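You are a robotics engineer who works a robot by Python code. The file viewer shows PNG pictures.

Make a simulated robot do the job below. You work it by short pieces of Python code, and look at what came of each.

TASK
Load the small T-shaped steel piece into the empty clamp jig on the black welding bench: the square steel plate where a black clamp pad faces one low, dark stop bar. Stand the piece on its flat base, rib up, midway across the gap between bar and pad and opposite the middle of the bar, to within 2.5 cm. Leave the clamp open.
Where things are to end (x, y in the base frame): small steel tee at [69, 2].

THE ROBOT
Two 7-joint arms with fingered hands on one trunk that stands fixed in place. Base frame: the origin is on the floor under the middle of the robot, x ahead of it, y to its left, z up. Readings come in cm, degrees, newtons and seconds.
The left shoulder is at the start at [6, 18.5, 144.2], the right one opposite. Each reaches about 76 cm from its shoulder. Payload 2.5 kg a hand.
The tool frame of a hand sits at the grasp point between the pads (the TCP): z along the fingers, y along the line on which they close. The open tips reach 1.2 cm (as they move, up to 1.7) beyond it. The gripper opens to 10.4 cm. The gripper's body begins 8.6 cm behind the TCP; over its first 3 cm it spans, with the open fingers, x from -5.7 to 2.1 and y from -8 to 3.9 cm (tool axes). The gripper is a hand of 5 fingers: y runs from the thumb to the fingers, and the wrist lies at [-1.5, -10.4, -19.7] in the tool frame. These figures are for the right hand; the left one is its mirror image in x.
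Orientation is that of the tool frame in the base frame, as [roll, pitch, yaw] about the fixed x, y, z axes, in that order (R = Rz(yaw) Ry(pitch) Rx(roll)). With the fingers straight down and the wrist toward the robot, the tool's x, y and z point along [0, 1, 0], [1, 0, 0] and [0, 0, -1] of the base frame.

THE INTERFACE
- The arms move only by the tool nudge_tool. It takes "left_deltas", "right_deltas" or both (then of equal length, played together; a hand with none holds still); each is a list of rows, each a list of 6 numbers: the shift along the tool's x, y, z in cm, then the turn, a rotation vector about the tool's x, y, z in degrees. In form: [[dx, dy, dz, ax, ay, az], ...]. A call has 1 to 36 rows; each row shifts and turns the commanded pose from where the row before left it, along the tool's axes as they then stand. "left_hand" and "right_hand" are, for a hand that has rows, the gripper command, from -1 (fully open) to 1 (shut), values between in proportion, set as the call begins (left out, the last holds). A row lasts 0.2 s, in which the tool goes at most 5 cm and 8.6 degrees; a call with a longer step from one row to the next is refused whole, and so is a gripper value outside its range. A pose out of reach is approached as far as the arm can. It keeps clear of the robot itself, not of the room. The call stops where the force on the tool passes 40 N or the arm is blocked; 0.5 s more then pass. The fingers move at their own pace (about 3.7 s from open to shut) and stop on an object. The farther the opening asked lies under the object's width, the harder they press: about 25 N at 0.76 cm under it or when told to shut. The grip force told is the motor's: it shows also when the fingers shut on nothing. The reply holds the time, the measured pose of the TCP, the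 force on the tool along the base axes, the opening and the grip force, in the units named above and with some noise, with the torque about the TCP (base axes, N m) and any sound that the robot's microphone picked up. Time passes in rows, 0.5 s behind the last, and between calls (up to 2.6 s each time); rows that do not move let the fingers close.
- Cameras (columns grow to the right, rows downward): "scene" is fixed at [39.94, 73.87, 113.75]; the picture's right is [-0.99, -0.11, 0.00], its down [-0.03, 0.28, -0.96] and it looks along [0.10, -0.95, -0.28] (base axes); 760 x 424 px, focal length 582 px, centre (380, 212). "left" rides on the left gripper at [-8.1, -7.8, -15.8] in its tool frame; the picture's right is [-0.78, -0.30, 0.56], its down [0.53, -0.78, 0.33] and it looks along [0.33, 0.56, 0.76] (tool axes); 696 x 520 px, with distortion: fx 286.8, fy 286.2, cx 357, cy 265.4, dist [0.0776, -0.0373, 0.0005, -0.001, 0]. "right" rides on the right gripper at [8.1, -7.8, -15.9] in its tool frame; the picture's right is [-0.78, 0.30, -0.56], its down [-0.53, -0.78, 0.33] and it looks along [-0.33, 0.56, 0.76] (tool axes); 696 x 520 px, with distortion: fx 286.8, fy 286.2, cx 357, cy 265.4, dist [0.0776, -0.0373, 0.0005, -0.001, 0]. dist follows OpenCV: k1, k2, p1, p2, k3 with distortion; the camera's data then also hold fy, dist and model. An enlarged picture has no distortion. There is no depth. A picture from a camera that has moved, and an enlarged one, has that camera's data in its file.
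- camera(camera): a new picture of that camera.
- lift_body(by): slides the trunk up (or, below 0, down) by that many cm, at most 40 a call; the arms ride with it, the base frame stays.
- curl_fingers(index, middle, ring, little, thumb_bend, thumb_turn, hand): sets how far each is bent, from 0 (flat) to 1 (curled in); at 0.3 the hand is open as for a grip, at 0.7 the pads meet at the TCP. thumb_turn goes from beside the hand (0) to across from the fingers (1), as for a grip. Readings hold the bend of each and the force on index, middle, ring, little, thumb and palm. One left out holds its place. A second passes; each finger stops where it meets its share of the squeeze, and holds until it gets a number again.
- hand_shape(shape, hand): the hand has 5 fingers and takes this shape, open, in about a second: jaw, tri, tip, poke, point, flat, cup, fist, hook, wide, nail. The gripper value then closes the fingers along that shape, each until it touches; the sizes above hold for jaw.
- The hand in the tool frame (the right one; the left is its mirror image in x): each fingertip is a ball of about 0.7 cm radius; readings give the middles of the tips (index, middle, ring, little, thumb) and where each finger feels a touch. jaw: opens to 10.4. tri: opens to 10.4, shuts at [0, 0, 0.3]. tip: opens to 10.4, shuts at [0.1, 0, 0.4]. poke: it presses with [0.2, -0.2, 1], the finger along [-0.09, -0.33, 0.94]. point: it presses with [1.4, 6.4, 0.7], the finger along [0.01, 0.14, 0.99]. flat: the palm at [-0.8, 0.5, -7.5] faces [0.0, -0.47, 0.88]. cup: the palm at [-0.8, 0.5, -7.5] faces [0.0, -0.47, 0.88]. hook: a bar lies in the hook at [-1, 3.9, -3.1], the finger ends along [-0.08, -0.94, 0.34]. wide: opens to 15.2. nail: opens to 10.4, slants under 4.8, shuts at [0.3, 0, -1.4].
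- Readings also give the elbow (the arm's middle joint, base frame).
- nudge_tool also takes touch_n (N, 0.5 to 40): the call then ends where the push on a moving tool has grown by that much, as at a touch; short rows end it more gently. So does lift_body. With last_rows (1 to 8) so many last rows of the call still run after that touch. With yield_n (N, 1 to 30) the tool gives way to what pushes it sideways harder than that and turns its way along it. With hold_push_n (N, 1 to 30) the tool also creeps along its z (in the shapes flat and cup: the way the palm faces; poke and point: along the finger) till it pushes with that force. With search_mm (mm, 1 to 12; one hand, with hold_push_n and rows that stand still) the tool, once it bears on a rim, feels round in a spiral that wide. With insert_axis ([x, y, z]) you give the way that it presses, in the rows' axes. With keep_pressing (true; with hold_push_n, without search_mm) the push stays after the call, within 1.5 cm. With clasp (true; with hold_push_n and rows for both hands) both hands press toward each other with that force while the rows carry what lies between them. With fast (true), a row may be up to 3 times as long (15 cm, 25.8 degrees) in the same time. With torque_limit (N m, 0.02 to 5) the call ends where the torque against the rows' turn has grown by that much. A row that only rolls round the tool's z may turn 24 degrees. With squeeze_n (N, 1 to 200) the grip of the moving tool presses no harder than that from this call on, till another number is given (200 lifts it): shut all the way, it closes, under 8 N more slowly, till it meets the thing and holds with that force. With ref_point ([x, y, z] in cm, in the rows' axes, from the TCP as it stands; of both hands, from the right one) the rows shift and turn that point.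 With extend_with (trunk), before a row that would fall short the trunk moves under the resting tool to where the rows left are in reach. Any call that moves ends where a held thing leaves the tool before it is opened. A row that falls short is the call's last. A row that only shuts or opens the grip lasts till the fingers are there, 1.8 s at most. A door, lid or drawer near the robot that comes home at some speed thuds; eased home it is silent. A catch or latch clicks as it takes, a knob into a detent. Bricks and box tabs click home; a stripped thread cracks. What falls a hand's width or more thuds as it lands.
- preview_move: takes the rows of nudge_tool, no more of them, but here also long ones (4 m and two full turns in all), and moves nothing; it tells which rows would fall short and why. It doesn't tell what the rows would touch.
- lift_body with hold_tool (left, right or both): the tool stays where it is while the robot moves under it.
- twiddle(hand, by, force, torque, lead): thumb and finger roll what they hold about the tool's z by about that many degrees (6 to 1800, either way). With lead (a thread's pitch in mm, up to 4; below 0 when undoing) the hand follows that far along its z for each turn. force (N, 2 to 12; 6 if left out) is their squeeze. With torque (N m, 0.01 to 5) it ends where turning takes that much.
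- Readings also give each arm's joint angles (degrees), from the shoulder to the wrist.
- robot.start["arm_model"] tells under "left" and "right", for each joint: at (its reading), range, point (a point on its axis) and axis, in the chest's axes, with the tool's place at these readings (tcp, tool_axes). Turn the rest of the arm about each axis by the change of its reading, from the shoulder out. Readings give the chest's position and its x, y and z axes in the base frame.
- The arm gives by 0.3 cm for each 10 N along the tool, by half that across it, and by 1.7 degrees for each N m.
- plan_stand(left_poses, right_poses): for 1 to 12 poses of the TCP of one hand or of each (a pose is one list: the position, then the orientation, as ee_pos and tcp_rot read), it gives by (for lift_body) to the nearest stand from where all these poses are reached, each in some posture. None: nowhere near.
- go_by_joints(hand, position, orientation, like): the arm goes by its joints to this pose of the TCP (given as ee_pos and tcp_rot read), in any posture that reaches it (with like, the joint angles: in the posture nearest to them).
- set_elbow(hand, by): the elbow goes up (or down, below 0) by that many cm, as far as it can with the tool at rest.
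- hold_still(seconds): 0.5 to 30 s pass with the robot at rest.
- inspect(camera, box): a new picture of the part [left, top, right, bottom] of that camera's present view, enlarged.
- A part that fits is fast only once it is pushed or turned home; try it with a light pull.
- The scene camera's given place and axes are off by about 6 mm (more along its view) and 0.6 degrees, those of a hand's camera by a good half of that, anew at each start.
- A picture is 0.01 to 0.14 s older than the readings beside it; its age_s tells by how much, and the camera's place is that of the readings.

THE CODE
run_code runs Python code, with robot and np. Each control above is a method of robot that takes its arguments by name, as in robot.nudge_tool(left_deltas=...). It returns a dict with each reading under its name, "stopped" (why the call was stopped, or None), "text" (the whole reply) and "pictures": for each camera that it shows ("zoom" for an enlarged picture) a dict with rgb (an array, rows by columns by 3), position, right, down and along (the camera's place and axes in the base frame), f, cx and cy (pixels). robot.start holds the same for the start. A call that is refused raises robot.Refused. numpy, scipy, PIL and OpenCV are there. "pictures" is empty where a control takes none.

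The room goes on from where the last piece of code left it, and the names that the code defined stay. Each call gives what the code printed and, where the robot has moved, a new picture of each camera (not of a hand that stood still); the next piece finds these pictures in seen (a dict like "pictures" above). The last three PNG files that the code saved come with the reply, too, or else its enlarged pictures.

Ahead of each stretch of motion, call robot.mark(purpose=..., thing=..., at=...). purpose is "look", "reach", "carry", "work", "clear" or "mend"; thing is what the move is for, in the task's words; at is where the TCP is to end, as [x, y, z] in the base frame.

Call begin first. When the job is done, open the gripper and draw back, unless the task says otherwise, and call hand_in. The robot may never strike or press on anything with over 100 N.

Request:
begin()

```text
The code runs in /workdir/runs/start0.
t: 0.0
left_ee_pos: [43.19, 26.43, 108.11]
left_tcp_rot: [-180.0, 0.0, 90.0]
left_force: [-0.1, 1.1, -1.1]
left_ft_torque: [0.02, -0.01, 0.01]
left_grip_width: 10.36
left_grasp_force: 0.0
left_shape: jaw
left_bend: [0.3, 0.3, 0.3, 0.3, 0.3, 0.97]
left_finger forces: [0.0, 0.0, 0.0, 0.0, 0.0, 0.1]
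left_fingertips: [[-0.59, 5.8, 0.28], [1.13, 5.87, 0.36], [2.74, 6.02, 0.03], [4.32, 5.72, -1.82], [0.01, -5.95, 0.22]]
left_joint angles: [0.1, 27.9, 1.5, 112.2, 23.9, -73.7, 9.3]
left_elbow: [8.14, 31.26, 120.3]
right_ee_pos: [26.15, -4.95, 99.32]
right_tcp_rot: [180.0, 0.0, 90.1]
right_force: [0.0, 0.0, 0.4]
right_ft_torque: [0.0, 0.01, -0.02]
right_grip_width: 10.35
right_grasp_force: 0.1
right_shape: jaw
right_bend: [0.3, 0.3, 0.3, 0.3, 0.3, 0.97]
right_finger forces: [0.0, 0.1, 0.0, 0.0, 0.0, 0.1]
right_fingertips: [[0.62, 5.85, 0.25], [-1.16, 5.87, 0.43], [-2.78, 5.87, 0.02], [-4.34, 5.75, -1.84], [-0.04, -5.89, 0.22]]
right_joint angles: [-27.3, 11.3, -37.3, 121.2, -32.1, -64.1, 42.7]
right_elbow: [-4.76, -22.55, 119.57]
trunk travel left (down, up): [-83.7, 10.3]
chest position: [-0.01, -0.03, 144.21]
chest axes: [[1.0, 0.0, 0.0], [0.0, 1.0, 0.0], [0.0, 0.0, 1.0]]
at 0 s; pictures: scene, right, left
```

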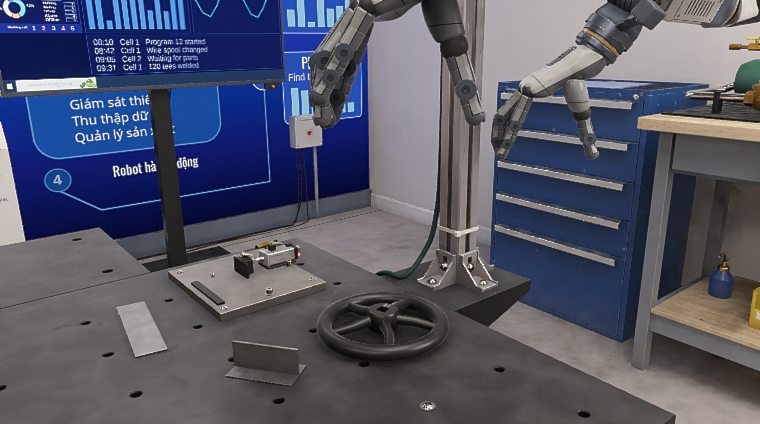

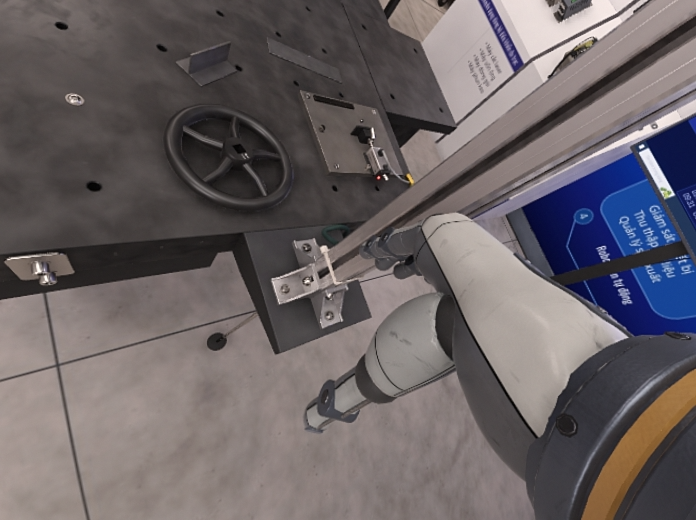

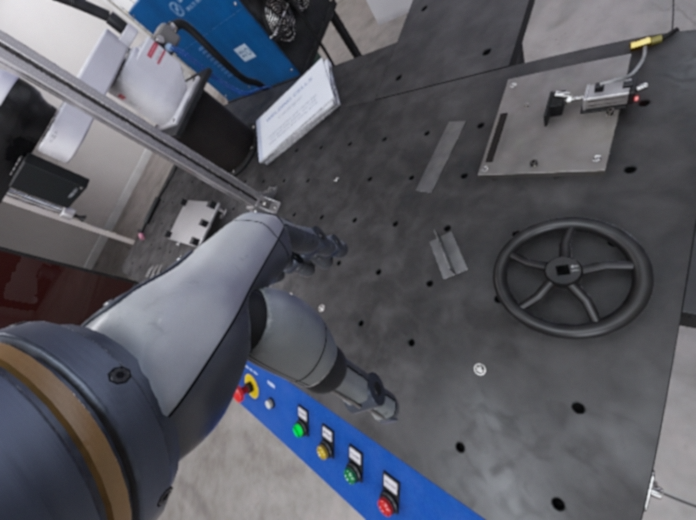

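```python
from PIL import Image
import json
s=robot.start
for k,v in s.items():
    if k not in('pictures','text'): print(k,v)
for k,p in s['pictures'].items():
    print(k,{a:b for a,b in p.items() if a!='rgb'})
Z={}
def insp(cam,box,name):
    r=robot.inspect(camera=cam,box=box)
    p=r['pictures']['zoom']
    Z[name]=p
    Image.fromarray(p['rgb']).save(name+'.png')
    print(name,p['rgb'].shape,{a:b for a,b in p.items() if a!='rgb'})
    return p
insp('scene',[205,320,325,400],'s_tee')
insp('scene',[160,220,340,330],'s_jig')
insp('left',[410,215,490,295],'l_tee')
```

```text
stopped None
t 0.0
left_ee_pos [43.19, 26.43, 108.11]
left_tcp_rot [-180.0, 0.0, 90.0]
left_force [-0.1, 1.1, -1.1]
left_ft_torque [0.02, -0.01, 0.01]
left_grip_width 10.36
left_grasp_force 0.0
left_shape jaw
left_bend [0.3, 0.3, 0.3, 0.3, 0.3, 0.97]
left_finger forces [0.0, 0.0, 0.0, 0.0, 0.0, 0.1]
left_fingertips [[-0.59, 5.8, 0.28], [1.13, 5.87, 0.36], [2.74, 6.02, 0.03], [4.32, 5.72, -1.82], [0.01, -5.95, 0.22]]
left_joint angles [0.1, 27.9, 1.5, 112.2, 23.9, -73.7, 9.3]
left_elbow [8.14, 31.26, 120.3]
right_ee_pos [26.15, -4.95, 99.32]
right_tcp_rot [180.0, 0.0, 90.1]
right_force [0.0, 0.0, 0.4]
right_ft_torque [0.0, 0.01, -0.02]
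right_grip_width 10.35
right_grasp_force 0.1
right_shape jaw
right_bend [0.3, 0.3, 0.3, 0.3, 0.3, 0.97]
right_finger forces [0.0, 0.1, 0.0, 0.0, 0.0, 0.1]
right_fingertips [[0.62, 5.85, 0.25], [-1.16, 5.87, 0.43], [-2.78, 5.87, 0.02], [-4.34, 5.75, -1.84], [-0.04, -5.89, 0.22]]
right_joint angles [-27.3, 11.3, -37.3, 121.2, -32.1, -64.1, 42.7]
right_elbow [-4.76, -22.55, 119.57]
trunk travel left (down, up) [-83.7, 10.3]
chest position [-0.01, -0.03, 144.21]
chest axes [[1.0, 0.0, 0.0], [0.0, 1.0, 0.0], [0.0, 0.0, 1.0]]
arm_model {'left': {'at': [0.07, 27.85, 1.46, 112.19, 23.89, -73.72, 9.33], 'range': [[-66.0, 170.0], [-23.0, 147.0], [-147.0, 147.0], [2.0, 144.0], [-164.0, 164.0], [-115.0, 115.0], [-172.0, 172.0]], 'point': [[6.0, 12.62, 0.0], [6.0, 18.5, 0.0], [6.01, 22.28, -7.16], [8.03, 31.16, -23.85], [16.48, 30.75, -22.59], [32.84, 28.0, -16.48], [36.15, 28.0, -20.87]], 'axis': [[0.0, -1.0, 0.0], [1.0, 0.0, 0.0012], [-0.001, -0.4672, 0.8842], [0.0261, -0.8839, -0.467], [-0.9252, 0.1555, -0.3461], [-0.1294, -0.9868, -0.0975], [-0.6018, 0.0, 0.7987]], 'slides': [False, False, False, False, False, False, False], 'tcp': [43.28, 26.5, -36.2], 'tool_axes': [[-0.0001, 1.0, -0.0001], [1.0, 0.0001, -0.0001], [-0.0001, -0.0001, -1.0]]}, 'right': {'at': [-27.28, 11.31, -37.27, 121.17, -32.09, -64.06, 42.67], 'range': [[-66.0, 170.0], [-23.0, 147.0], [-147.0, 147.0], [2.0, 144.0], [-164.0, 164.0], [-115.0, 115.0], [-172.0, 172.0]], 'point': [[6.0, -12.62, 0.0], [6.0, -18.5, 0.0], [2.36, -20.09, -7.06], [-4.83, -22.61, -24.47], [1.66, -17.26, -26.04], [15.65, -6.48, -25.18], [18.96, -6.48, -29.58]], 'axis': [[0.0, -1.0, 0.0], [-0.8888, 0.0, 0.4583], [-0.4494, -0.1962, -0.8715], [0.6098, -0.7803, -0.1388], [0.7912, 0.6096, 0.0487], [0.5414, -0.7352, 0.4079], [0.6019, 0.0001, -0.7986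]], 'slides': [False, False, False, False, False, False, False], 'tcp': [26.09, -4.98, -44.91], 'tool_axes': [[-0.0002, 1.0, 0.0001], [1.0, 0.0002, 0.0001], [0.0001, 0.0001, -1.0]]}}
scene {'position': array([ 39.94,  73.87, 113.75]), 'right': array([-0.994 , -0.1092,  0.    ]), 'down': array([-0.0311,  0.2829, -0.9586]), 'along': array([ 0.1046, -0.9529, -0.2846]), 'f': 582.5, 'cx': 380.0, 'cy': 212.0, 'age_s': 0.042}
right {'position': array([ 18.14,   3.36, 115.24]), 'right': array([ 0.2967, -0.7756,  0.5572]), 'down': array([-0.7765, -0.5355, -0.3319]), 'along': array([ 0.5559, -0.3342, -0.7611]), 'f': 286.8, 'cx': 357.0, 'cy': 265.4, 'fy': 286.2, 'dist': array([ 0.0776, -0.0373,  0.0005, -0.001 ,  0.    ]), 'model': 'radial', 'age_s': 0.025}
left {'position': array([ 35.43,  18.33, 123.84]), 'right': array([-0.2956, -0.7754, -0.5581]), 'down': array([-0.777 ,  0.535 , -0.3316]), 'along': array([ 0.5557,  0.3356, -0.7606]), 'f': 286.8, 'cx': 357.0, 'cy': 265.4, 'fy': 286.2, 'dist': array([ 0.0776, -0.0373,  0.0005, -0.001 ,  0.    ]), 'model': 'radial', 'age_s': 0.039}
s_tee (424, 760, 3) {'position': array([ 39.94,  73.87, 113.75]), 'right': array([-0.994 , -0.1092,  0.    ]), 'down': array([-0.0311,  0.2829, -0.9586]), 'along': array([ 0.1046, -0.9529, -0.2846]), 'f': 3087.1, 'cx': 989.5, 'cy': -572.4, 'age_s': 0.042}
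s_jig (424, 760, 3) {'position': array([ 39.94,  73.87, 113.75]), 'right': array([-0.994 , -0.1092,  0.    ]), 'down': array([-0.0311,  0.2829, -0.9586]), 'along': array([ 0.1046, -0.9529, -0.2846]), 'f': 2245.1, 'cx': 881.1, 'cy': -30.8, 'age_s': 0.042}
l_tee (517, 696, 3) {'position': array([ 35.43,  18.33, 123.84]), 'right': array([-0.2956, -0.7754, -0.5581]), 'down': array([-0.777 ,  0.535 , -0.3316]), 'along': array([ 0.5557,  0.3356, -0.7606]), 'f': 1856.3, 'cx': -247.9, 'cy': 325.6, 'age_s': 0.039}
at 0 s; pictures: s_tee.png, s_jig.png, l_tee.png
```

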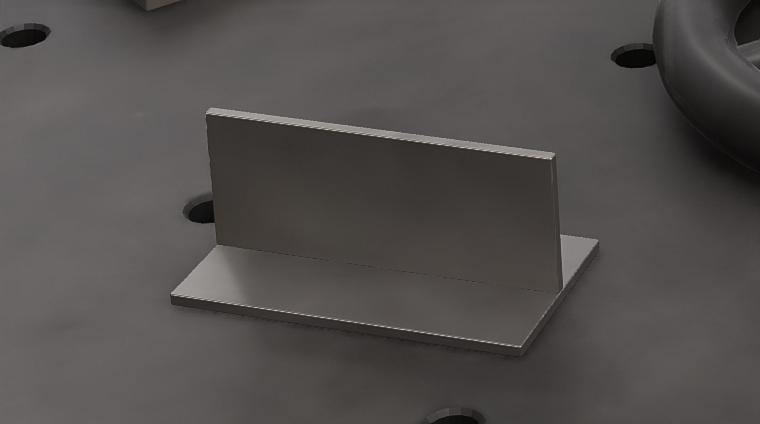

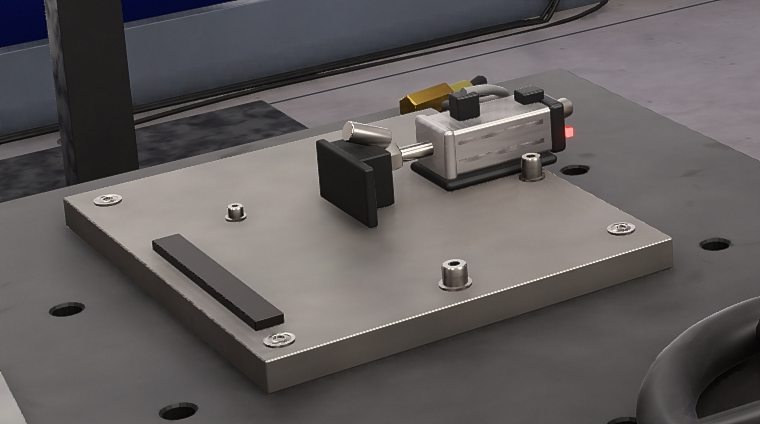

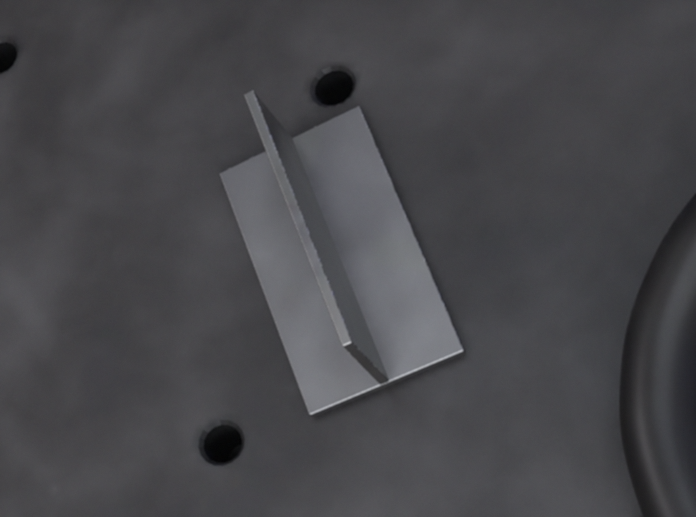

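```python
insp('left',[470,45,660,190],'l_jig')
insp('right',[165,25,250,100],'r_tee')
insp('right',[285,75,425,195],'r_jig')
```

```text
l_jig (517, 696, 3) {'position': array([ 35.43,  18.33, 123.84]), 'right': array([-0.2956, -0.7754, -0.5581]), 'down': array([-0.777 ,  0.535 , -0.3316]), 'along': array([ 0.5557,  0.3356, -0.7606]), 'f': 1038.2, 'cx': -386.3, 'cy': 781.0, 'age_s': 0.039}
r_tee (517, 696, 3) {'position': array([ 18.14,   3.36, 115.24]), 'right': array([ 0.2967, -0.7756,  0.5572]), 'down': array([-0.7765, -0.5355, -0.3319]), 'along': array([ 0.5559, -0.3342, -0.7611]), 'f': 2049.4, 'cx': 1376.3, 'cy': 1659.1, 'age_s': 0.025}
r_jig (517, 696, 3) {'position': array([ 18.14,   3.36, 115.24]), 'right': array([ 0.2967, -0.7756,  0.5572]), 'down': array([-0.7765, -0.5355, -0.3319]), 'along': array([ 0.5559, -0.3342, -0.7611]), 'f': 1277.6, 'cx': 356.5, 'cy': 828.9, 'age_s': 0.025}
at 0 s; pictures: l_jig.png, r_tee.png, r_jig.png
```

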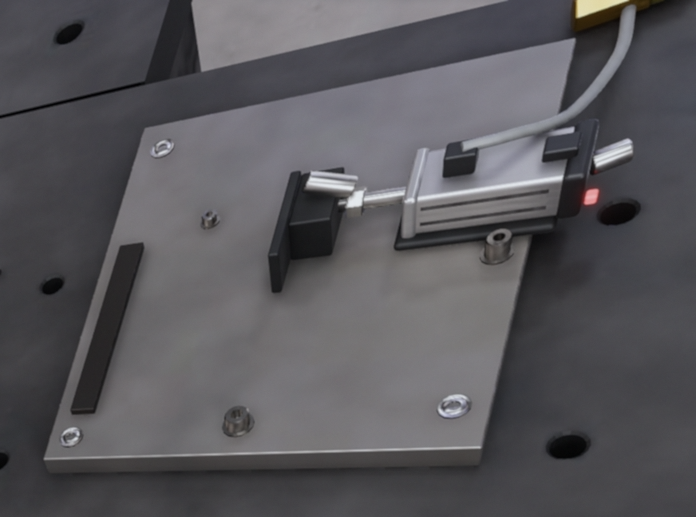

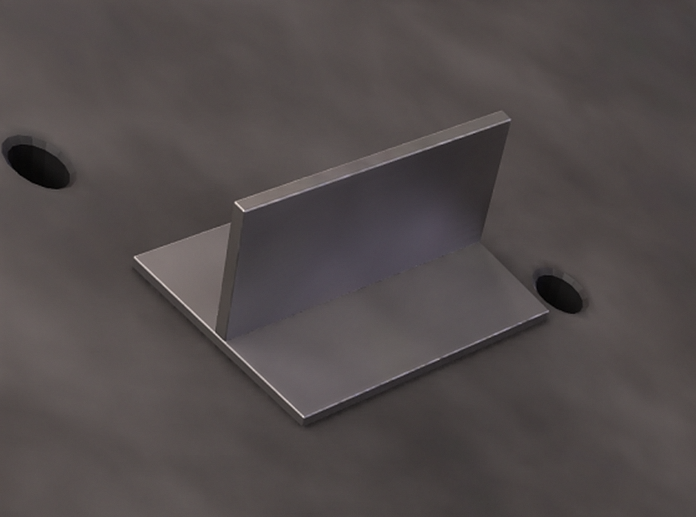

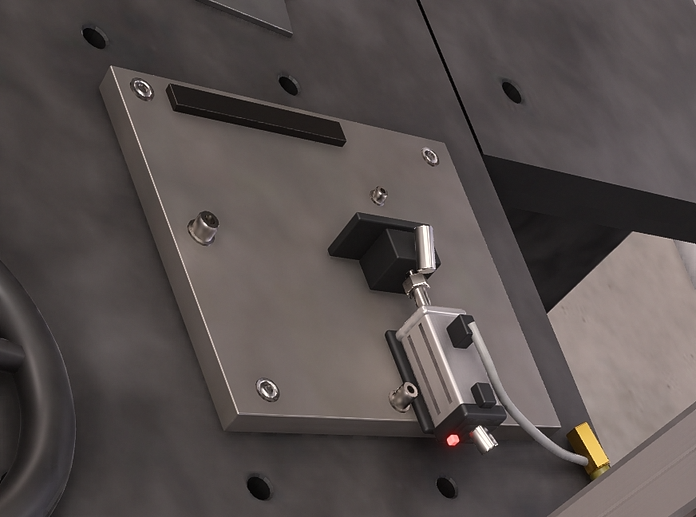

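```python
def ray(p,uv):
    d=p['along']+p['right']*(uv[0]-p['cx'])/p['f']+p['down']*(uv[1]-p['cy'])/p.get('fy',p['f'])
    return np.array(p['position'],float),d/np.linalg.norm(d)
def tri(obs):
    A=np.zeros((3,3));b=np.zeros(3);rs=[]
    for n,uv in obs:
        o,d=ray(Z[n],uv);M=np.eye(3)-np.outer(d,d);A+=M;b+=M@o;rs.append((o,M))
    x=np.linalg.solve(A,b)
    return x,[round(float(np.linalg.norm(M@(x-o))),2) for o,M in rs]
def onz(n,uv,z):
    o,d=ray(Z[n],uv);return o+d*(z-o[2])/d[2]
def proj(p,X):
    v=np.array(X)-p['position'];z=v@p['along']
    return np.array([p['cx']+p['f']*(v@p['right'])/z,p['cy']+p.get('fy',p['f'])*(v@p['down'])/z])
np.set_printoptions(precision=2,suppress=True)
OBS={
'rib+':[('s_tee',(210,110)),('l_tee',(250,93)),('r_tee',(506,116))],
'rib-':[('s_tee',(553,154)),('l_tee',(347,344)),('r_tee',(239,205))],
'b++':[('s_tee',(171,294)),('l_tee',(220,174))],
'b-+':[('s_tee',(521,348)),('l_tee',(310,413)),('r_tee',(134,258))],
'b--':[('s_tee',(599,240)),('l_tee',(463,350)),('r_tee',(304,418))],
'b+-':[('l_tee',(359,106)),('r_tee',(549,312))],
'A':[('s_jig',(267,362)),('l_jig',(45,460)),('r_jig',(111,66))],
'B':[('s_jig',(672,238)),('l_jig',(482,449)),('r_jig',(238,415))],
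'C':[('s_jig',(64,198)),('l_jig',(145,128)),('r_jig',(443,141))],
'D':[('l_jig',(575,38)),('r_jig',(560,427))],
'scrA':[('s_jig',(279,339)),('l_jig',(71,436)),('r_jig',(142,89))],
'scrB':[('s_jig',(621,228)),('l_jig',(454,405)),('r_jig',(267,389))],
'scrC':[('s_jig',(108,199)),('l_jig',(162,148)),('r_jig',(430,157))],
'bolt1':[('s_jig',(455,263)),('l_jig',(236,414)),('r_jig',(209,219))],
'bolt2':[('s_jig',(235,205)),('l_jig',(208,215)),('r_jig',(382,192))],
'bolt3':[('s_jig',(531,156)),('l_jig',(499,236)),('r_jig',(410,390))],
'bar_no':[('s_jig',(256,322)),('l_jig',(71,409)),('r_jig',(168,84))],
'bar_ni':[('s_jig',(284,314)),('l_jig',(94,409)),('r_jig',(176,103))],
'bar_fo':[('s_jig',(152,241)),('l_jig',(120,245)),('r_jig',(340,122))],
'bar_fi':[('s_jig',(180,234)),('l_jig',(144,243)),('r_jig',(347,139))],
'pad_n':[('s_jig',(370,172)),('l_jig',(273,255)),('r_jig',(359,215))],
'pad_f':[('s_jig',(321,141)),('l_jig',(296,173))],
'pad_nb':[('s_jig',(373,226)),('l_jig',(276,292)),('r_jig',(330,252))],
'led':[('s_jig',(570,132)),('l_jig',(591,197)),('r_jig',(453,439))],
}
P={}
for k,o in OBS.items():
    P[k],e=tri(o);print(k,P[k],e)
```

```text
rib+ [61.76 20.78 83.24] [0.35, 0.55, 0.33]
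rib- [54.46 21.95 83.3 ] [0.33, 0.54, 0.33]
b++ [61.89 23.07 80.65] [0.38, 0.38]
b-+ [54.78 23.87 80.26] [0.38, 0.58, 0.32]
b-- [54.17 19.99 80.26] [0.37, 0.59, 0.34]
b+- [63.01 19.17 78.75] [0.13, 0.13]
A [67.24 10.6  81.1 ] [0.43, 0.62, 0.38]
B [56.2  -0.6  80.97] [0.4, 0.67, 0.38]
C [80.38 -2.39 81.05] [0.55, 0.71, 0.42]
D [ 71.51 -14.72  79.28] [0.22, 0.22]
scrA [67.37  9.18 81.21] [0.43, 0.65, 0.37]
scrB [58.23 -1.06 81.12] [0.44, 0.69, 0.36]
scrC [78.5  -2.17 81.11] [0.51, 0.75, 0.45]
bolt1 [62.87  4.28 81.92] [0.43, 0.67, 0.38]
bolt2 [72.92 -0.97 81.53] [0.47, 0.75, 0.45]
bolt3 [62.93 -6.04 81.87] [0.46, 0.73, 0.39]
bar_no [68.41  8.52 81.47] [0.45, 0.65, 0.35]
bar_ni [67.69  7.84 81.49] [0.44, 0.62, 0.35]
bar_fo [74.81  2.18 81.44] [0.51, 0.71, 0.44]
bar_fi [74.02  1.52 81.48] [0.51, 0.66, 0.43]
pad_n [67.42 -0.39 83.36] [0.5, 0.69, 0.41]
pad_f [69.85 -2.43 83.82] [0.45, 0.45]
pad_nb [67.43 -0.39 81.16] [0.47, 0.71, 0.42]
led [62.02 -8.57 82.  ] [0.5, 0.74, 0.4]
at 0 s; pictures: none, as the robot has not moved
```

```python
insp('scene',[295,50,500,165],'s_lh')
insp('scene',[480,90,620,170],'s_rh')
insp('scene',[400,215,545,305],'s_post')
from scipy.spatial.transform import Rotation as Rot
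def RR(rpy): return Rot.from_euler('xyz',rpy,degrees=True).as_matrix()
for h,n in(('left','s_lh'),('right','s_rh')):
    R=RR(s[h+'_tcp_rot'])
    for t in s[h+'_fingertips']:
        X=np.array(s[h+'_ee_pos'])+R@t
        print(h,X,proj(Z[n],X))
```

```text
s_lh (424, 760, 3) {'position': array([ 39.94,  73.87, 113.75]), 'right': array([-0.99, -0.11,  0.  ]), 'down': array([-0.03,  0.28, -0.96]), 'along': array([ 0.1 , -0.95, -0.28]), 'f': 2147.5, 'cx': 315.5, 'cy': 597.3, 'age_s': 0.042}
s_rh (424, 760, 3) {'position': array([ 39.94,  73.87, 113.75]), 'right': array([-0.99, -0.11,  0.  ]), 'down': array([-0.03,  0.28, -0.96]), 'along': array([ 0.1 , -0.95, -0.28]), 'f': 3087.1, 'cx': -521.0, 'cy': 646.6, 'age_s': 0.042}
s_post (424, 760, 3) {'position': array([ 39.94,  73.87, 113.75]), 'right': array([-0.99, -0.11,  0.  ]), 'down': array([-0.03,  0.28, -0.96]), 'along': array([ 0.1 , -0.95, -0.28]), 'f': 2744.1, 'cx': -55.8, 'cy': -14.1, 'age_s': 0.042}
left [ 48.99  25.84 107.83] [149.07 233.72]
left [ 49.06  27.56 107.75] [131.54 246.97]
left [ 49.21  29.17 108.08] [109.53 240.86]
left [ 48.91  30.75 109.93] [105.93 158.19]
left [ 37.24  26.44 107.89] [678.01 241.55]
right [32.   -4.32 99.07] [130.56 337.29]
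right [32.02 -6.1  98.89] [122.88 331.22]
right [32.02 -7.72 99.3 ] [118.17 304.34]
right [ 31.91  -9.28 101.16] [121.61 224.66]
right [20.26 -5.   99.1 ] [604.68 340.68]
at 0 s; pictures: s_lh.png, s_rh.png, s_post.png
```

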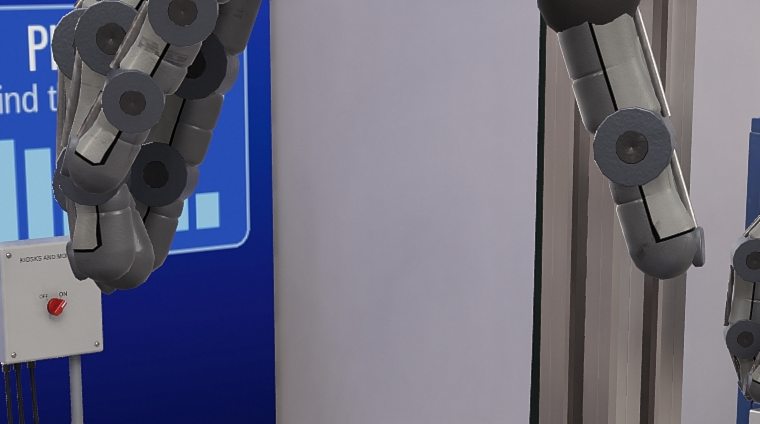

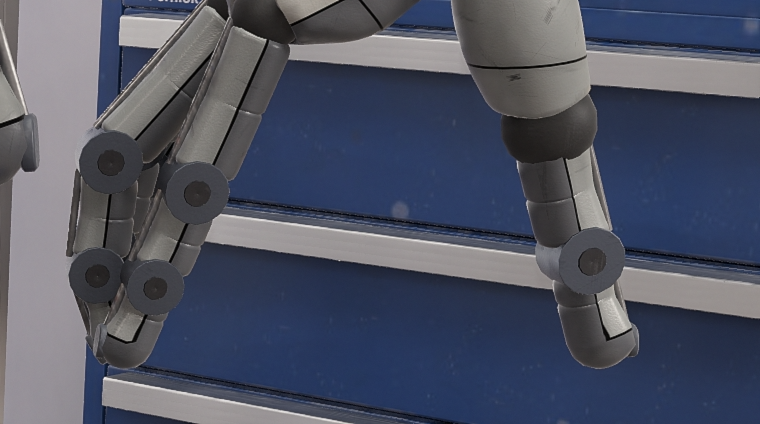

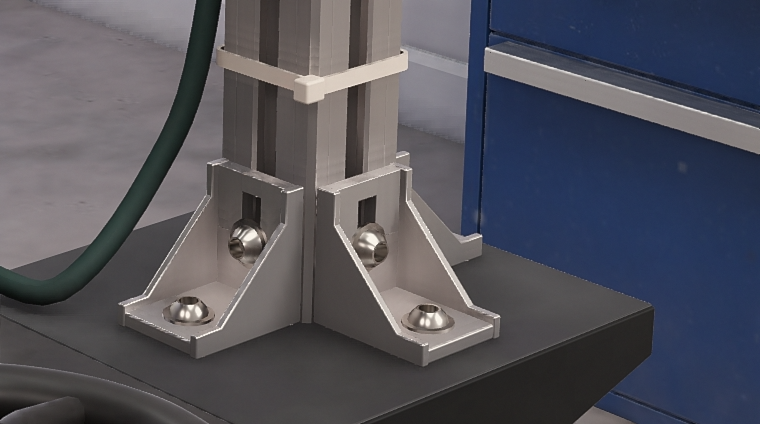

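```python
insp('scene',[400,350,610,424],'s_h')
insp('left',[440,340,620,519],'l_h')
insp('right',[20,20,200,210],'r_h')
```

```text
s_h (424, 760, 3) {'position': array([ 39.94,  73.87, 113.75]), 'right': array([-0.99, -0.11,  0.  ]), 'down': array([-0.03,  0.28, -0.96]), 'along': array([ 0.1 , -0.95, -0.28]), 'f': 2108.0, 'cx': -72.4, 'cy': -343.2, 'age_s': 0.042}
l_h (517, 696, 3) {'position': array([ 35.43,  18.33, 123.84]), 'right': array([-0.3 , -0.78, -0.56]), 'down': array([-0.78,  0.54, -0.33]), 'along': array([ 0.56,  0.34, -0.76]), 'f': 850.2, 'cx': -149.8, 'cy': -213.5, 'age_s': 0.039}
r_h (517, 696, 3) {'position': array([ 18.14,   3.36, 115.24]), 'right': array([ 0.3 , -0.78,  0.56]), 'down': array([-0.78, -0.54, -0.33]), 'along': array([ 0.56, -0.33, -0.76]), 'f': 768.2, 'cx': 1000.9, 'cy': 660.5, 'age_s': 0.025}
at 0 s; pictures: s_h.png, l_h.png, r_h.png
```

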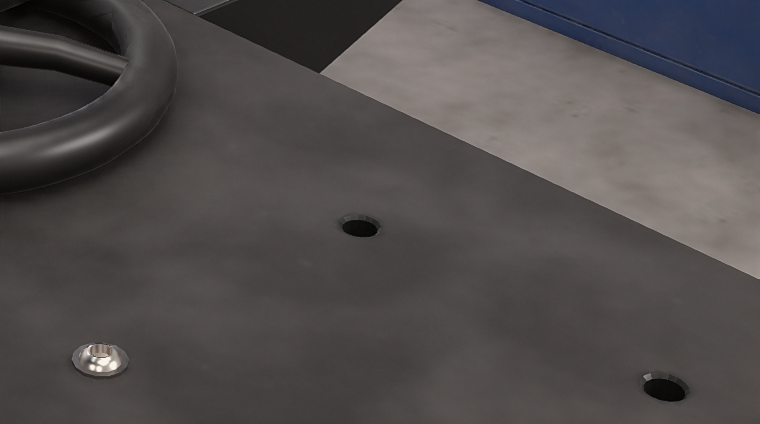

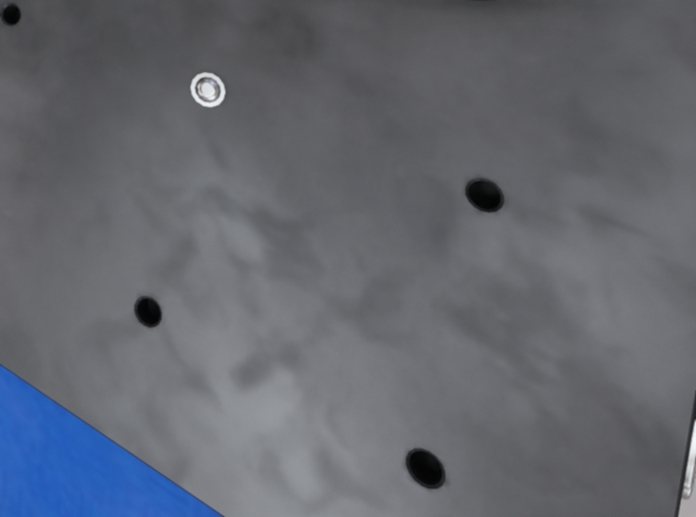

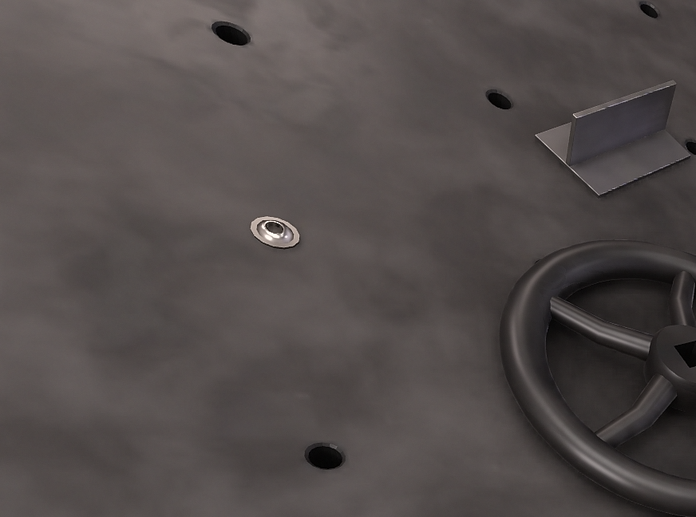

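```python
insp('right',[250,225,380,335],'r_post')
insp('scene',[305,280,460,370],'s_wheel')
insp('left',[485,205,665,345],'l_wheel')
```

```text
r_post (517, 696, 3) {'position': array([ 18.14,   3.36, 115.24]), 'right': array([ 0.3 , -0.78,  0.56]), 'down': array([-0.78, -0.54, -0.33]), 'along': array([ 0.56, -0.33, -0.76]), 'f': 1351.9, 'cx': 543.1, 'cy': 190.2, 'age_s': 0.025}
s_wheel (424, 760, 3) {'position': array([ 39.94,  73.87, 113.75]), 'right': array([-0.99, -0.11,  0.  ]), 'down': array([-0.03,  0.28, -0.96]), 'along': array([ 0.1 , -0.95, -0.28]), 'f': 2744.1, 'cx': 368.2, 'cy': -320.4, 'age_s': 0.042}
l_wheel (517, 696, 3) {'position': array([ 35.43,  18.33, 123.84]), 'right': array([-0.3 , -0.78, -0.56]), 'down': array([-0.78,  0.54, -0.33]), 'along': array([ 0.56,  0.34, -0.76]), 'f': 1075.2, 'cx': -444.8, 'cy': 223.4, 'age_s': 0.039}
at 0 s; pictures: r_post.png, s_wheel.png, l_wheel.png
```

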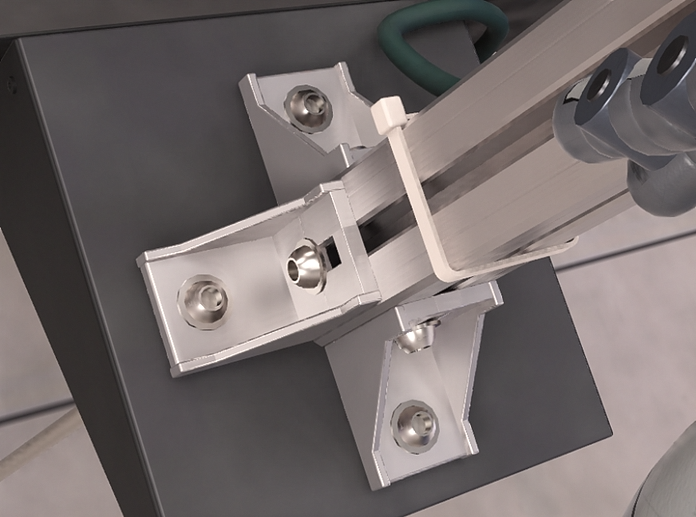

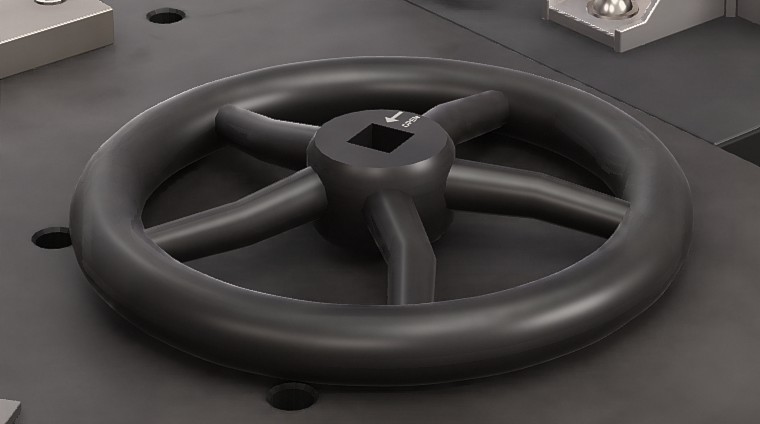

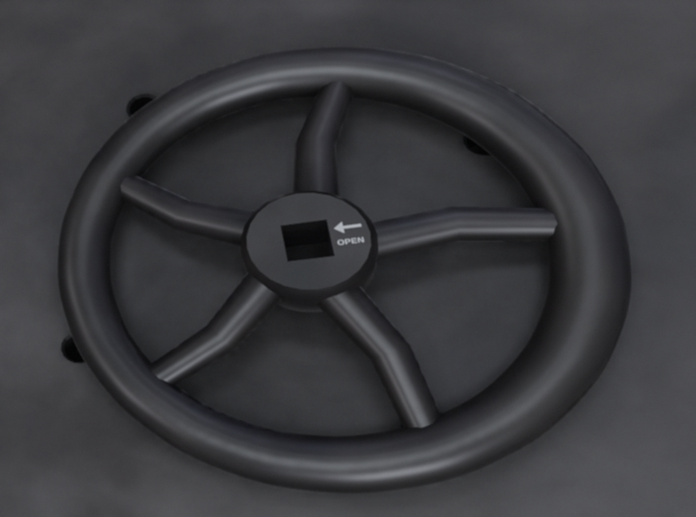

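```python
from scipy.optimize import least_squares
OBS.update({
'scrT':[('s_h',(100,349)),('l_h',(207,89)),('r_h',(274,227))],
'h1':[('s_h',(359,224)),('l_h',(484,195)),('r_h',(325,455))],
'h2':[('s_h',(665,386)),('l_h',(425,468))],
'h3':[('l_h',(148,311)),('r_h',(230,33))][:1],
'h4':[('l_h',(11,14)),('r_h',(230,33))],
'h5':[('l_tee',(221,442)),('r_tee',(38,162)),('s_tee',(456,419))],
'h6':[('l_tee',(333,86)),('r_tee',(560,290))],
'h7':[('s_jig',(715,243)),('l_jig',(568,445)),('r_jig',(260,487))],
'h8':[('s_jig',(574,169)),('l_jig',(618,212)),('r_jig',(447,487))],
'h9':[('s_jig',(67,309)),('l_jig',(52,285)),('r_jig',(289,84))],
'p1':[('s_post',(188,299)),('r_post',(314,104))],
'p2':[('s_post',(428,307)),('r_post',(210,298))],
'ptie':[('s_post',(309,88)),('r_post',(386,115))],
'hub':[('s_wheel',(380,138)),('l_wheel',(308,240))],
})
OBS.pop('h3')
KN=[('s_lh',(663,248),[37.24,26.44,107.89]),('s_lh',(93,165),[48.91,30.75,109.93]),('s_rh',(597,339),[20.26,-5,99.1]),('s_rh',(124,340),[32,-4.32,99.07])]
keys=list(OBS)
def corr(p,c):
    q=dict(p);R=Rot.from_rotvec(np.radians(c[3:])).as_matrix()
    q['position']=p['position']+c[:3]
    for a in('right','down','along'):q[a]=R@p[a]
    return q
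ci={'s':0,'l':1,'r':2}
groups=[['h1','h2','h4','h5','h6','h7','h8','h9'],['A','B','C','D'],['b++','b-+','b--','b+-'],['rib+','rib-']]
def res(x):
    C=x[:18].reshape(3,6);X=x[18:].reshape(-1,3);r=[]
    cz={n:corr(Z[n],C[ci[n[0]]]) for n in Z}
    for k,Xk in zip(keys,X):
        for n,uv in OBS[k]:
            r+=list((proj(cz[n],Xk)-uv)/(1.5 if k not in('ptie','pad_f','pad_n','pad_nb') else 4))
    for n,uv,Xk in KN: r+=list((proj(cz[n],Xk)-uv)/7)
    for i,(a,b) in enumerate(((.5,.45),(.25,.3),(.25,.3))):
        r+=list(C[i,:3]/a)+list(C[i,3:]/b)
    for g in groups:
        zz=np.array([X[keys.index(k),2] for k in g]);r+=list((zz-zz.mean())/.03)
    return np.array(r)
x0=np.r_[np.zeros(18),np.concatenate([tri(OBS[k])[0] for k in keys])]
sol=least_squares(res,x0,loss='soft_l1')
C=sol.x[:18].reshape(3,6);print(C,sol.cost)
P={k:v for k,v in zip(keys,sol.x[18:].reshape(-1,3))}
cov=np.linalg.inv(sol.jac.T@sol.jac);sd=np.sqrt(np.diag(cov))[18:].reshape(-1,3)
for k,e in zip(keys,sd): print(k,P[k],e,[np.round(proj(corr(Z[n],C[ci[n[0]]]),P[k])-uv,1).tolist() for n,uv in OBS[k]])
```

```text
[[-0.25  0.08 -0.22 -0.31 -0.6  -0.08]
 [-0.57 -0.32  0.27 -0.04  0.32 -0.18]
 [ 0.33  0.17  0.13  0.13  0.18  0.28]] 18.389857101142493
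rib+ [61.37 20.73 83.53] [0.18 0.29 0.2 ] [[0.5, -0.2], [-0.5, -0.5], [-0.0, -0.1]]
rib- [54.11 21.89 83.55] [0.14 0.28 0.2 ] [[0.3, 0.6], [-0.1, -0.7], [-0.2, 0.2]]
b++ [61.7  22.69 80.55] [0.19 0.29 0.22] [[0.4, 0.6], [-0.2, -0.8]]
b-+ [54.42 23.81 80.53] [0.15 0.28 0.22] [[-0.8, -1.0], [0.3, 0.7], [-0.3, 0.1]]
b-- [53.81 19.94 80.55] [0.14 0.28 0.22] [[-0.5, 0.1], [0.6, -0.1], [-0.4, 0.1]]
b+- [61.1  18.8  80.54] [0.19 0.3  0.22] [[0.3, -0.5], [-0.4, -0.1]]
A [66.75 10.64 81.5 ] [0.23 0.33 0.21] [[0.1, -0.6], [-0.5, -0.7], [-0.8, 0.4]]
B [55.71 -0.44 81.5 ] [0.17 0.36 0.21] [[0.6, -0.1], [-0.1, -0.7], [-0.3, -0.3]]
C [79.73 -2.23 81.51] [0.33 0.41 0.21] [[-0.3, 0.2], [-0.6, 0.5], [0.5, 1.7]]
D [ 68.71 -13.33  81.5 ] [0.28 0.45 0.21] [[-0.1, 0.4], [0.7, 0.1]]
scrA [66.88  9.23 81.61] [0.23 0.34 0.21] [[0.1, 0.0], [-0.1, 0.4], [0.4, -0.0]]
scrB [57.73 -0.9  81.63] [0.18 0.37 0.21] [[-0.2, -0.2], [-0.1, 0.9], [0.7, 0.1]]
scrC [77.83 -1.97 81.62] [0.32 0.41 0.22] [[0.2, 0.6], [0.2, -0.2], [0.3, -0.6]]
bolt1 [62.36  4.37 82.35] [0.2  0.35 0.21] [[-0.2, -0.1], [0.2, 0.3], [0.1, -0.1]]
bolt2 [72.3  -0.79 82.03] [0.28 0.39 0.22] [[0.3, 1.1], [0.7, -0.6], [-0.0, -1.3]]
bolt3 [62.35 -5.8  82.42] [0.22 0.4  0.21] [[-0.3, -0.0], [0.3, 0.8], [0.6, -0.3]]
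bar_no [67.9   8.57 81.88] [0.24 0.34 0.21] [[-0.1, -0.2], [-0.3, 1.4], [0.9, 0.2]]
bar_ni [67.18  7.9  81.9 ] [0.23 0.34 0.21] [[-0.1, -0.6], [-1.1, 0.4], [0.1, 1.0]]
bar_fo [74.21  2.32 81.9 ] [0.29 0.38 0.22] [[-0.3, -0.5], [0.1, -0.2], [-0.9, 0.4]]
bar_fi [73.42  1.66 81.93] [0.28 0.38 0.22] [[-0.1, -0.9], [-1.0, -0.6], [-1.3, 1.8]]
pad_n [66.84 -0.23 83.83] [0.28 0.39 0.24] [[-0.8, -1.4], [0.0, 0.0], [-1.3, 1.1]]
pad_f [69.66 -3.05 83.84] [0.31 0.44 0.27] [[0.1, 0.1], [-0.1, -0.1]]
pad_nb [66.86 -0.23 81.65] [0.28 0.39 0.25] [[-0.1, 0.0], [0.3, -0.6], [-0.8, -0.1]]
led [61.44 -8.27 82.57] [0.22 0.41 0.22] [[-1.2, -1.1], [0.4, 0.4], [-0.8, 0.5]]
scrT [40.7  25.8  80.71] [0.11 0.25 0.22] [[0.2, -0.1], [-0.4, -0.1], [0.1, 0.2]]
h1 [33.38 18.47 80.38] [0.1  0.26 0.21] [[-0.1, -0.1], [-0.1, -0.3], [-0.4, 0.6]]
h2 [26.28 25.54 80.37] [0.14 0.25 0.22] [[-0.6, -0.5], [-0.4, 1.1]]
h4 [47.98 33.14 80.38] [0.15 0.27 0.22] [[-0.1, 0.5], [0.3, -0.1]]
h5 [55.04 26.08 80.4 ] [0.15 0.28 0.22] [[1.4, 0.2], [0.8, -0.7], [0.1, 2.3]]
h6 [62.13 19.07 80.38] [0.2  0.3  0.22] [[0.2, 0.1], [0.1, -0.2]]
h7 [54.58 -2.66 80.38] [0.17 0.37 0.22] [[0.1, 0.2], [0.2, 0.0], [0.1, -0.3]]
h8 [61.65 -9.69 80.38] [0.22 0.42 0.22] [[0.5, 0.4], [0.1, -0.4], [0.0, -0.9]]
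h9 [76.28  5.02 80.37] [0.3  0.37 0.22] [[0.4, -0.2], [-0.4, -0.4], [-0.1, -0.3]]
p1 [40.98 -3.14 81.37] [0.12 0.36 0.22] [[0.4, 0.3], [0.4, -0.4]]
p2 [33.84 -3.13 81.37] [0.11 0.35 0.22] [[0.2, 0.1], [0.2, -0.2]]
ptie [37.52 -3.56 88.01] [0.14 0.36 0.21] [[0.7, 0.6], [0.6, -0.5]]
hub [46.54 10.9  83.08] [0.11 0.3  0.2 ] [[-0.0, -0.0], [0.0, 0.0]]
at 0 s; pictures: none, as the robot has not moved
```

```python
import cv2
def rayd(p,uv):
    if 'dist' in p:
        K=np.array([[p['f'],0,p['cx']],[0,p['fy'],p['cy']],[0,0,1]])
        a=cv2.undistortPoints(np.array([[uv]],float),K,np.array(p['dist']))[0,0]
    else: a=((uv[0]-p['cx'])/p['f'],(uv[1]-p['cy'])/p['f'])
    d=p['along']+p['right']*a[0]+p['down']*a[1]
    return p['position'],d/np.linalg.norm(d)
def onzp(p,uv,z):
    o,d=rayd(p,uv);return o+d*(z-o[2])/d[2]
S0={k:corr(s['pictures'][k],C[ci[k[0]]]) for k in s['pictures']}
for uv in [(277,353),(371,317),(245,233)]: print('shelf',onzp(S0['right'],uv,80.3))
for uv in [(675,413),(531,280)]: print('corner',onzp(S0['scene'],uv,80.3))
for uv in [(387,507),(352,475),(300,430),(243,390),(265,205)]: print('panel',onzp(S0['left'],uv,80.3))
def Rtool(ribdeg,tilt):
    # y across the rib, wrist leaning back along the rib
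    return RR([180,0,ribdeg+180])@Rot.from_euler('y',-tilt,degrees=True).as_matrix()
def rpy(R): return Rot.from_matrix(R).as_euler('xyz',degrees=True)
for tilt in(20,25,30,35,40):
    Ra=Rtool(-9,tilt);Rb=Rtool(-45,tilt)
    poses=[[57.75,21.3,82.6,*rpy(Ra)],[57.75,21.3,90,*rpy(Ra)],[68.4,2.6,89,*rpy(Rb)],[68.4,2.6,83.6,*rpy(Rb)]]
    r=robot.plan_stand(left_poses=[[float(a) for a in p] for p in poses])
    print(tilt,Rb[:,2],np.array([68.4,2.6,83.6])+Rb@[1.5,-10.4,-19.7],r['text'])
```

```text
shelf [26.68 -6.09 80.3 ]
shelf [ 37.44 -16.92  80.3 ]
shelf [38.06  4.64 80.3 ]
corner [17.84 24.58 80.3 ]
corner [26.69 -6.37 80.3 ]
panel [30.38 45.9  80.3 ]
panel [35.09 50.3  80.3 ]
panel [43.95 58.96 80.3 ]
panel [56.44 73.   80.3 ]
panel [103.24  57.42  80.3 ]
20 [ 0.24 -0.24 -0.94] [ 55.29   1.01 101.6 ] by: None
25 [ 0.3  -0.3  -0.91] [ 54.2    2.09 100.82] by: None
30 [ 0.35 -0.35 -0.87] [53.16  3.13 99.91] by: -40.0
35 [ 0.41 -0.41 -0.82] [52.19  4.1  98.88] by: -40.0
40 [ 0.45 -0.45 -0.77] [51.28  5.01 97.73] by: -40.0
at 0 s; pictures: scene
```

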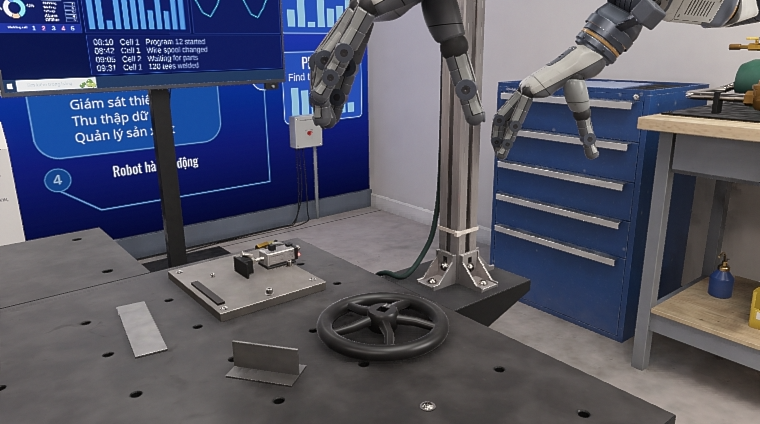

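```python
AM=s['arm_model']
def fk(h,q,chest):
    m=AM[h];R=np.eye(3);t=np.zeros(3);pts=[]
    for i in range(7):
        p=np.array(m['point'][i]);a=np.array(m['axis'][i]);a=a/np.linalg.norm(a)
        pts.append(R@p+t+chest)
        Ri=Rot.from_rotvec(a*np.radians(q[i]-m['at'][i])).as_matrix()
        t=t+R@(p-Ri@p);R=R@Ri
    return R@np.array(m['tcp'])+t+chest,R@np.array(m['tool_axes']).T,np.array(pts)
def ik(h,pos,R,chest,q0,w=0.003):
    rg=np.array(AM[h]['range']);q0=np.clip(q0,rg[:,0]+.1,rg[:,1]-.1)
    def f(q):
        p,Rq,_=fk(h,q,chest)
        return np.r_[p-pos,np.degrees(Rot.from_matrix(Rq@R.T).as_rotvec())*.5,w*(q-q0)]
    r=least_squares(f,q0,bounds=(rg[:,0],rg[:,1]))
    return r.x,np.linalg.norm(r.fun[:6])
for e in(2,10,20,30,40,60):
    q=np.array(AM['left']['at']);q[3]=e;pts=fk('left',q,np.zeros(3))[2];print(e,np.linalg.norm(pts[5]-pts[1]))
from scipy.spatial.transform import Slerp
def sim(h,way,q):
    for (p0,R0,c0),(p1,R1,c1) in zip(way[:-1],way[1:]):
        sl=Slerp([0,1],Rot.from_matrix([R0,R1]));mx=0
        for u in np.linspace(0,1,7)[1:]:
            ch=np.array([0,0,c0+(c1-c0)*u]);q,e=ik(h,np.array(p0)*(1-u)+np.array(p1)*u,sl(u).as_matrix(),ch,q);mx=max(mx,e)
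        pts=fk(h,q,ch)[2];print('  ',np.round(p1,1),np.round(q),round(mx,2),'elb',pts[3],'wr',pts[5])
    return q
R0=RR([180,0,90])
for tilt,cz in((30,110),(30,106),(35,110),(40,112)):
    print(tilt,cz);Ra=Rtool(-9,tilt);Rb=Rtool(-45,tilt)
    sim('left',[([43.2,26.4,108.1],R0,144.2),([43.2,26.4,108.1],R0,cz),([57.75,21.3,90],Ra,cz),([57.75,21.3,82.6],Ra,cz),([68.4,2.6,89],Rb,cz),([68.4,2.6,83.7],Rb,cz)],np.array(AM['left']['at']))
```

```text
2 53.062553832160276
10 53.147990282311845
20 52.89086478606488
30 52.231354731924256
40 51.17448505316714
60 47.903847099874085
30 110
   [ 43.2  26.4 108.1] [  74.   54.  -24.  111.   68. -115.   34.] 0.0 elb [ 22.38  39.87 107.11] wr [ 32.76  27.9  127.82]
   [57.8 21.3 90. ] [  53.   25.  -43.   92.    4. -109.  116.] 0.0 elb [27.01 28.52 96.16] wr [ 45.09  12.73 106.33]
   [57.8 21.3 82.6] [ 46.  25. -46.  88.   1. -99. 122.] 0.0 elb [24.99 28.41 93.44] wr [45.09 12.73 98.93]
   [68.4  2.6 89. ] [ 68.   0. -50.  50.  13. -71.  94.] 0.0 elb [ 31.57  17.18 101.19] wr [ 53.12   3.11 105.33]
   [68.4  2.6 83.7] [ 64.  -1. -52.  45.  10. -63.  97.] 0.0 elb [30.83 16.6  99.36] wr [ 53.13   3.11 100.03]
30 106
   [ 43.2  26.4 108.1] [  88.   55.  -35.  104.   73. -115.   35.] 0.0 elb [ 22.55  39.91 107.04] wr [ 32.76  27.9  127.82]
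   [57.8 21.3 90. ] [  64.   29.  -52.   93.   16. -112.  121.] 0.0 elb [28.47 30.25 96.49] wr [ 45.09  12.73 106.33]
   [57.8 21.3 82.6] [  56.   30.  -55.   91.   12. -104.  127.] 0.0 elb [26.76 30.41 93.33] wr [45.09 12.73 98.93]
   [68.4  2.6 89. ] [ 75.   3. -58.  51.  22. -74.  96.] 0.0 elb [ 32.45  18.16 100.23] wr [ 53.12   3.11 105.33]
   [68.4  2.6 83.7] [ 70.   3. -60.  49.  19. -68.  99.] 0.0 elb [31.82 17.98 97.86] wr [ 53.13   3.11 100.03]
35 110
   [ 43.2  26.4 108.1] [  74.   54.  -24.  111.   68. -115.   34.] 0.0 elb [ 22.38  39.87 107.11] wr [ 32.76  27.9  127.82]
   [57.8 21.3 90. ] [  50.   26.  -42.   96.    1. -106.  119.] 0.0 elb [25.94 28.98 94.97] wr [ 43.73  12.95 105.29]
   [57.8 21.3 82.6] [ 42.  26. -45.  91.  -3. -97. 125.] 0.0 elb [23.81 28.86 92.43] wr [43.73 12.95 97.89]
   [68.4  2.6 89. ] [ 65.   3. -49.  56.  11. -69.  97.] 0.0 elb [31.   18.59 99.59] wr [ 52.15   4.09 104.29]
   [68.4  2.6 83.7] [ 61.   2. -51.  51.   8. -61. 100.] 0.0 elb [30.17 18.06 97.8 ] wr [52.15  4.09 98.99]
40 112
   [ 43.2  26.4 108.1] [  67.   53.  -20.  113.   65. -115.   34.] 0.0 elb [ 22.19  39.64 107.07] wr [ 32.76  27.9  127.82]
   [57.8 21.3 90. ] [  40.   23.  -36.   98.   -9. -100.  118.] 0.0 elb [23.65 27.91 93.74] wr [ 42.46  13.15 104.14]
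   [57.8 21.3 82.6] [ 34.  22. -39.  91. -13. -90. 125.] 0.0 elb [21.4  27.67 91.7 ] wr [42.46 13.15 96.74]
   [68.4  2.6 89. ] [ 58.   4. -44.  59.   5. -63.  99.] 0.0 elb [29.62 18.91 98.77] wr [ 51.24   4.99 103.14]
   [68.4  2.6 83.7] [ 54.   2. -46.  53.   1. -55. 103.] 0.0 elb [28.78 18.23 97.37] wr [51.24  4.99 97.84]
at 0 s; pictures: none, as the robot has not moved
```

```python
def rows_from(poses,p,R):
    out=[]
    for p1,R1 in poses:
        out.append([float(a) for a in np.r_[R.T@(np.array(p1)-p),np.degrees(Rot.from_matrix(R.T@R1).as_rotvec())]])
        p,R=np.array(p1),R1
    return out
def ease(n): 
    u=np.linspace(0,1,n+1)[1:];return .5-.5*np.cos(np.pi*u)
def line(p0,R0,p1,R1,n):
    sl=Slerp([0,1],Rot.from_matrix([R0,R1]))
    return [(np.array(p0)*(1-u)+np.array(p1)*u,sl(min(u,1)).as_matrix()) for u in ease(n)]
def pose(r,h): return np.array(r[h+'_ee_pos'],float),RR(r[h+'_tcp_rot'])
TILT=30
Ra=Rtool(-8.9,TILT);Rb=Rtool(-44.9,TILT)
pl,Rl=pose(s,'left');pr,Rr=pose(s,'right')
rl=rows_from(line(pl,Rl,[57.7,21.3,108.1],Ra,18),pl,Rl)
rr=rows_from(line(pr,Rr,[21,-21,99.3],Rr,18),pr,Rr)
print(np.linalg.norm(np.array(rl)[:,3:],axis=1).max())
print(robot.preview_move(left_deltas=rl,right_deltas=rr)['text'])
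```

```text
7.4289465934538725
every row is in reach
left fingertips at the last pose, as now bent (base frame): [[59.4, 27.0, 108.0], [58.0, 27.3, 107.1], [56.3, 27.7, 106.6], [54.1, 27.7, 107.5], [57.0, 15.5, 107.8]]
right fingertips at the last pose, as now bent (base frame): [[26.7, -20.4, 99.0], [26.8, -22.1, 98.9], [26.8, -23.8, 99.3], [26.6, -25.3, 101.2], [15.0, -21.0, 99.1]]
at 0 s; pictures: scene
```

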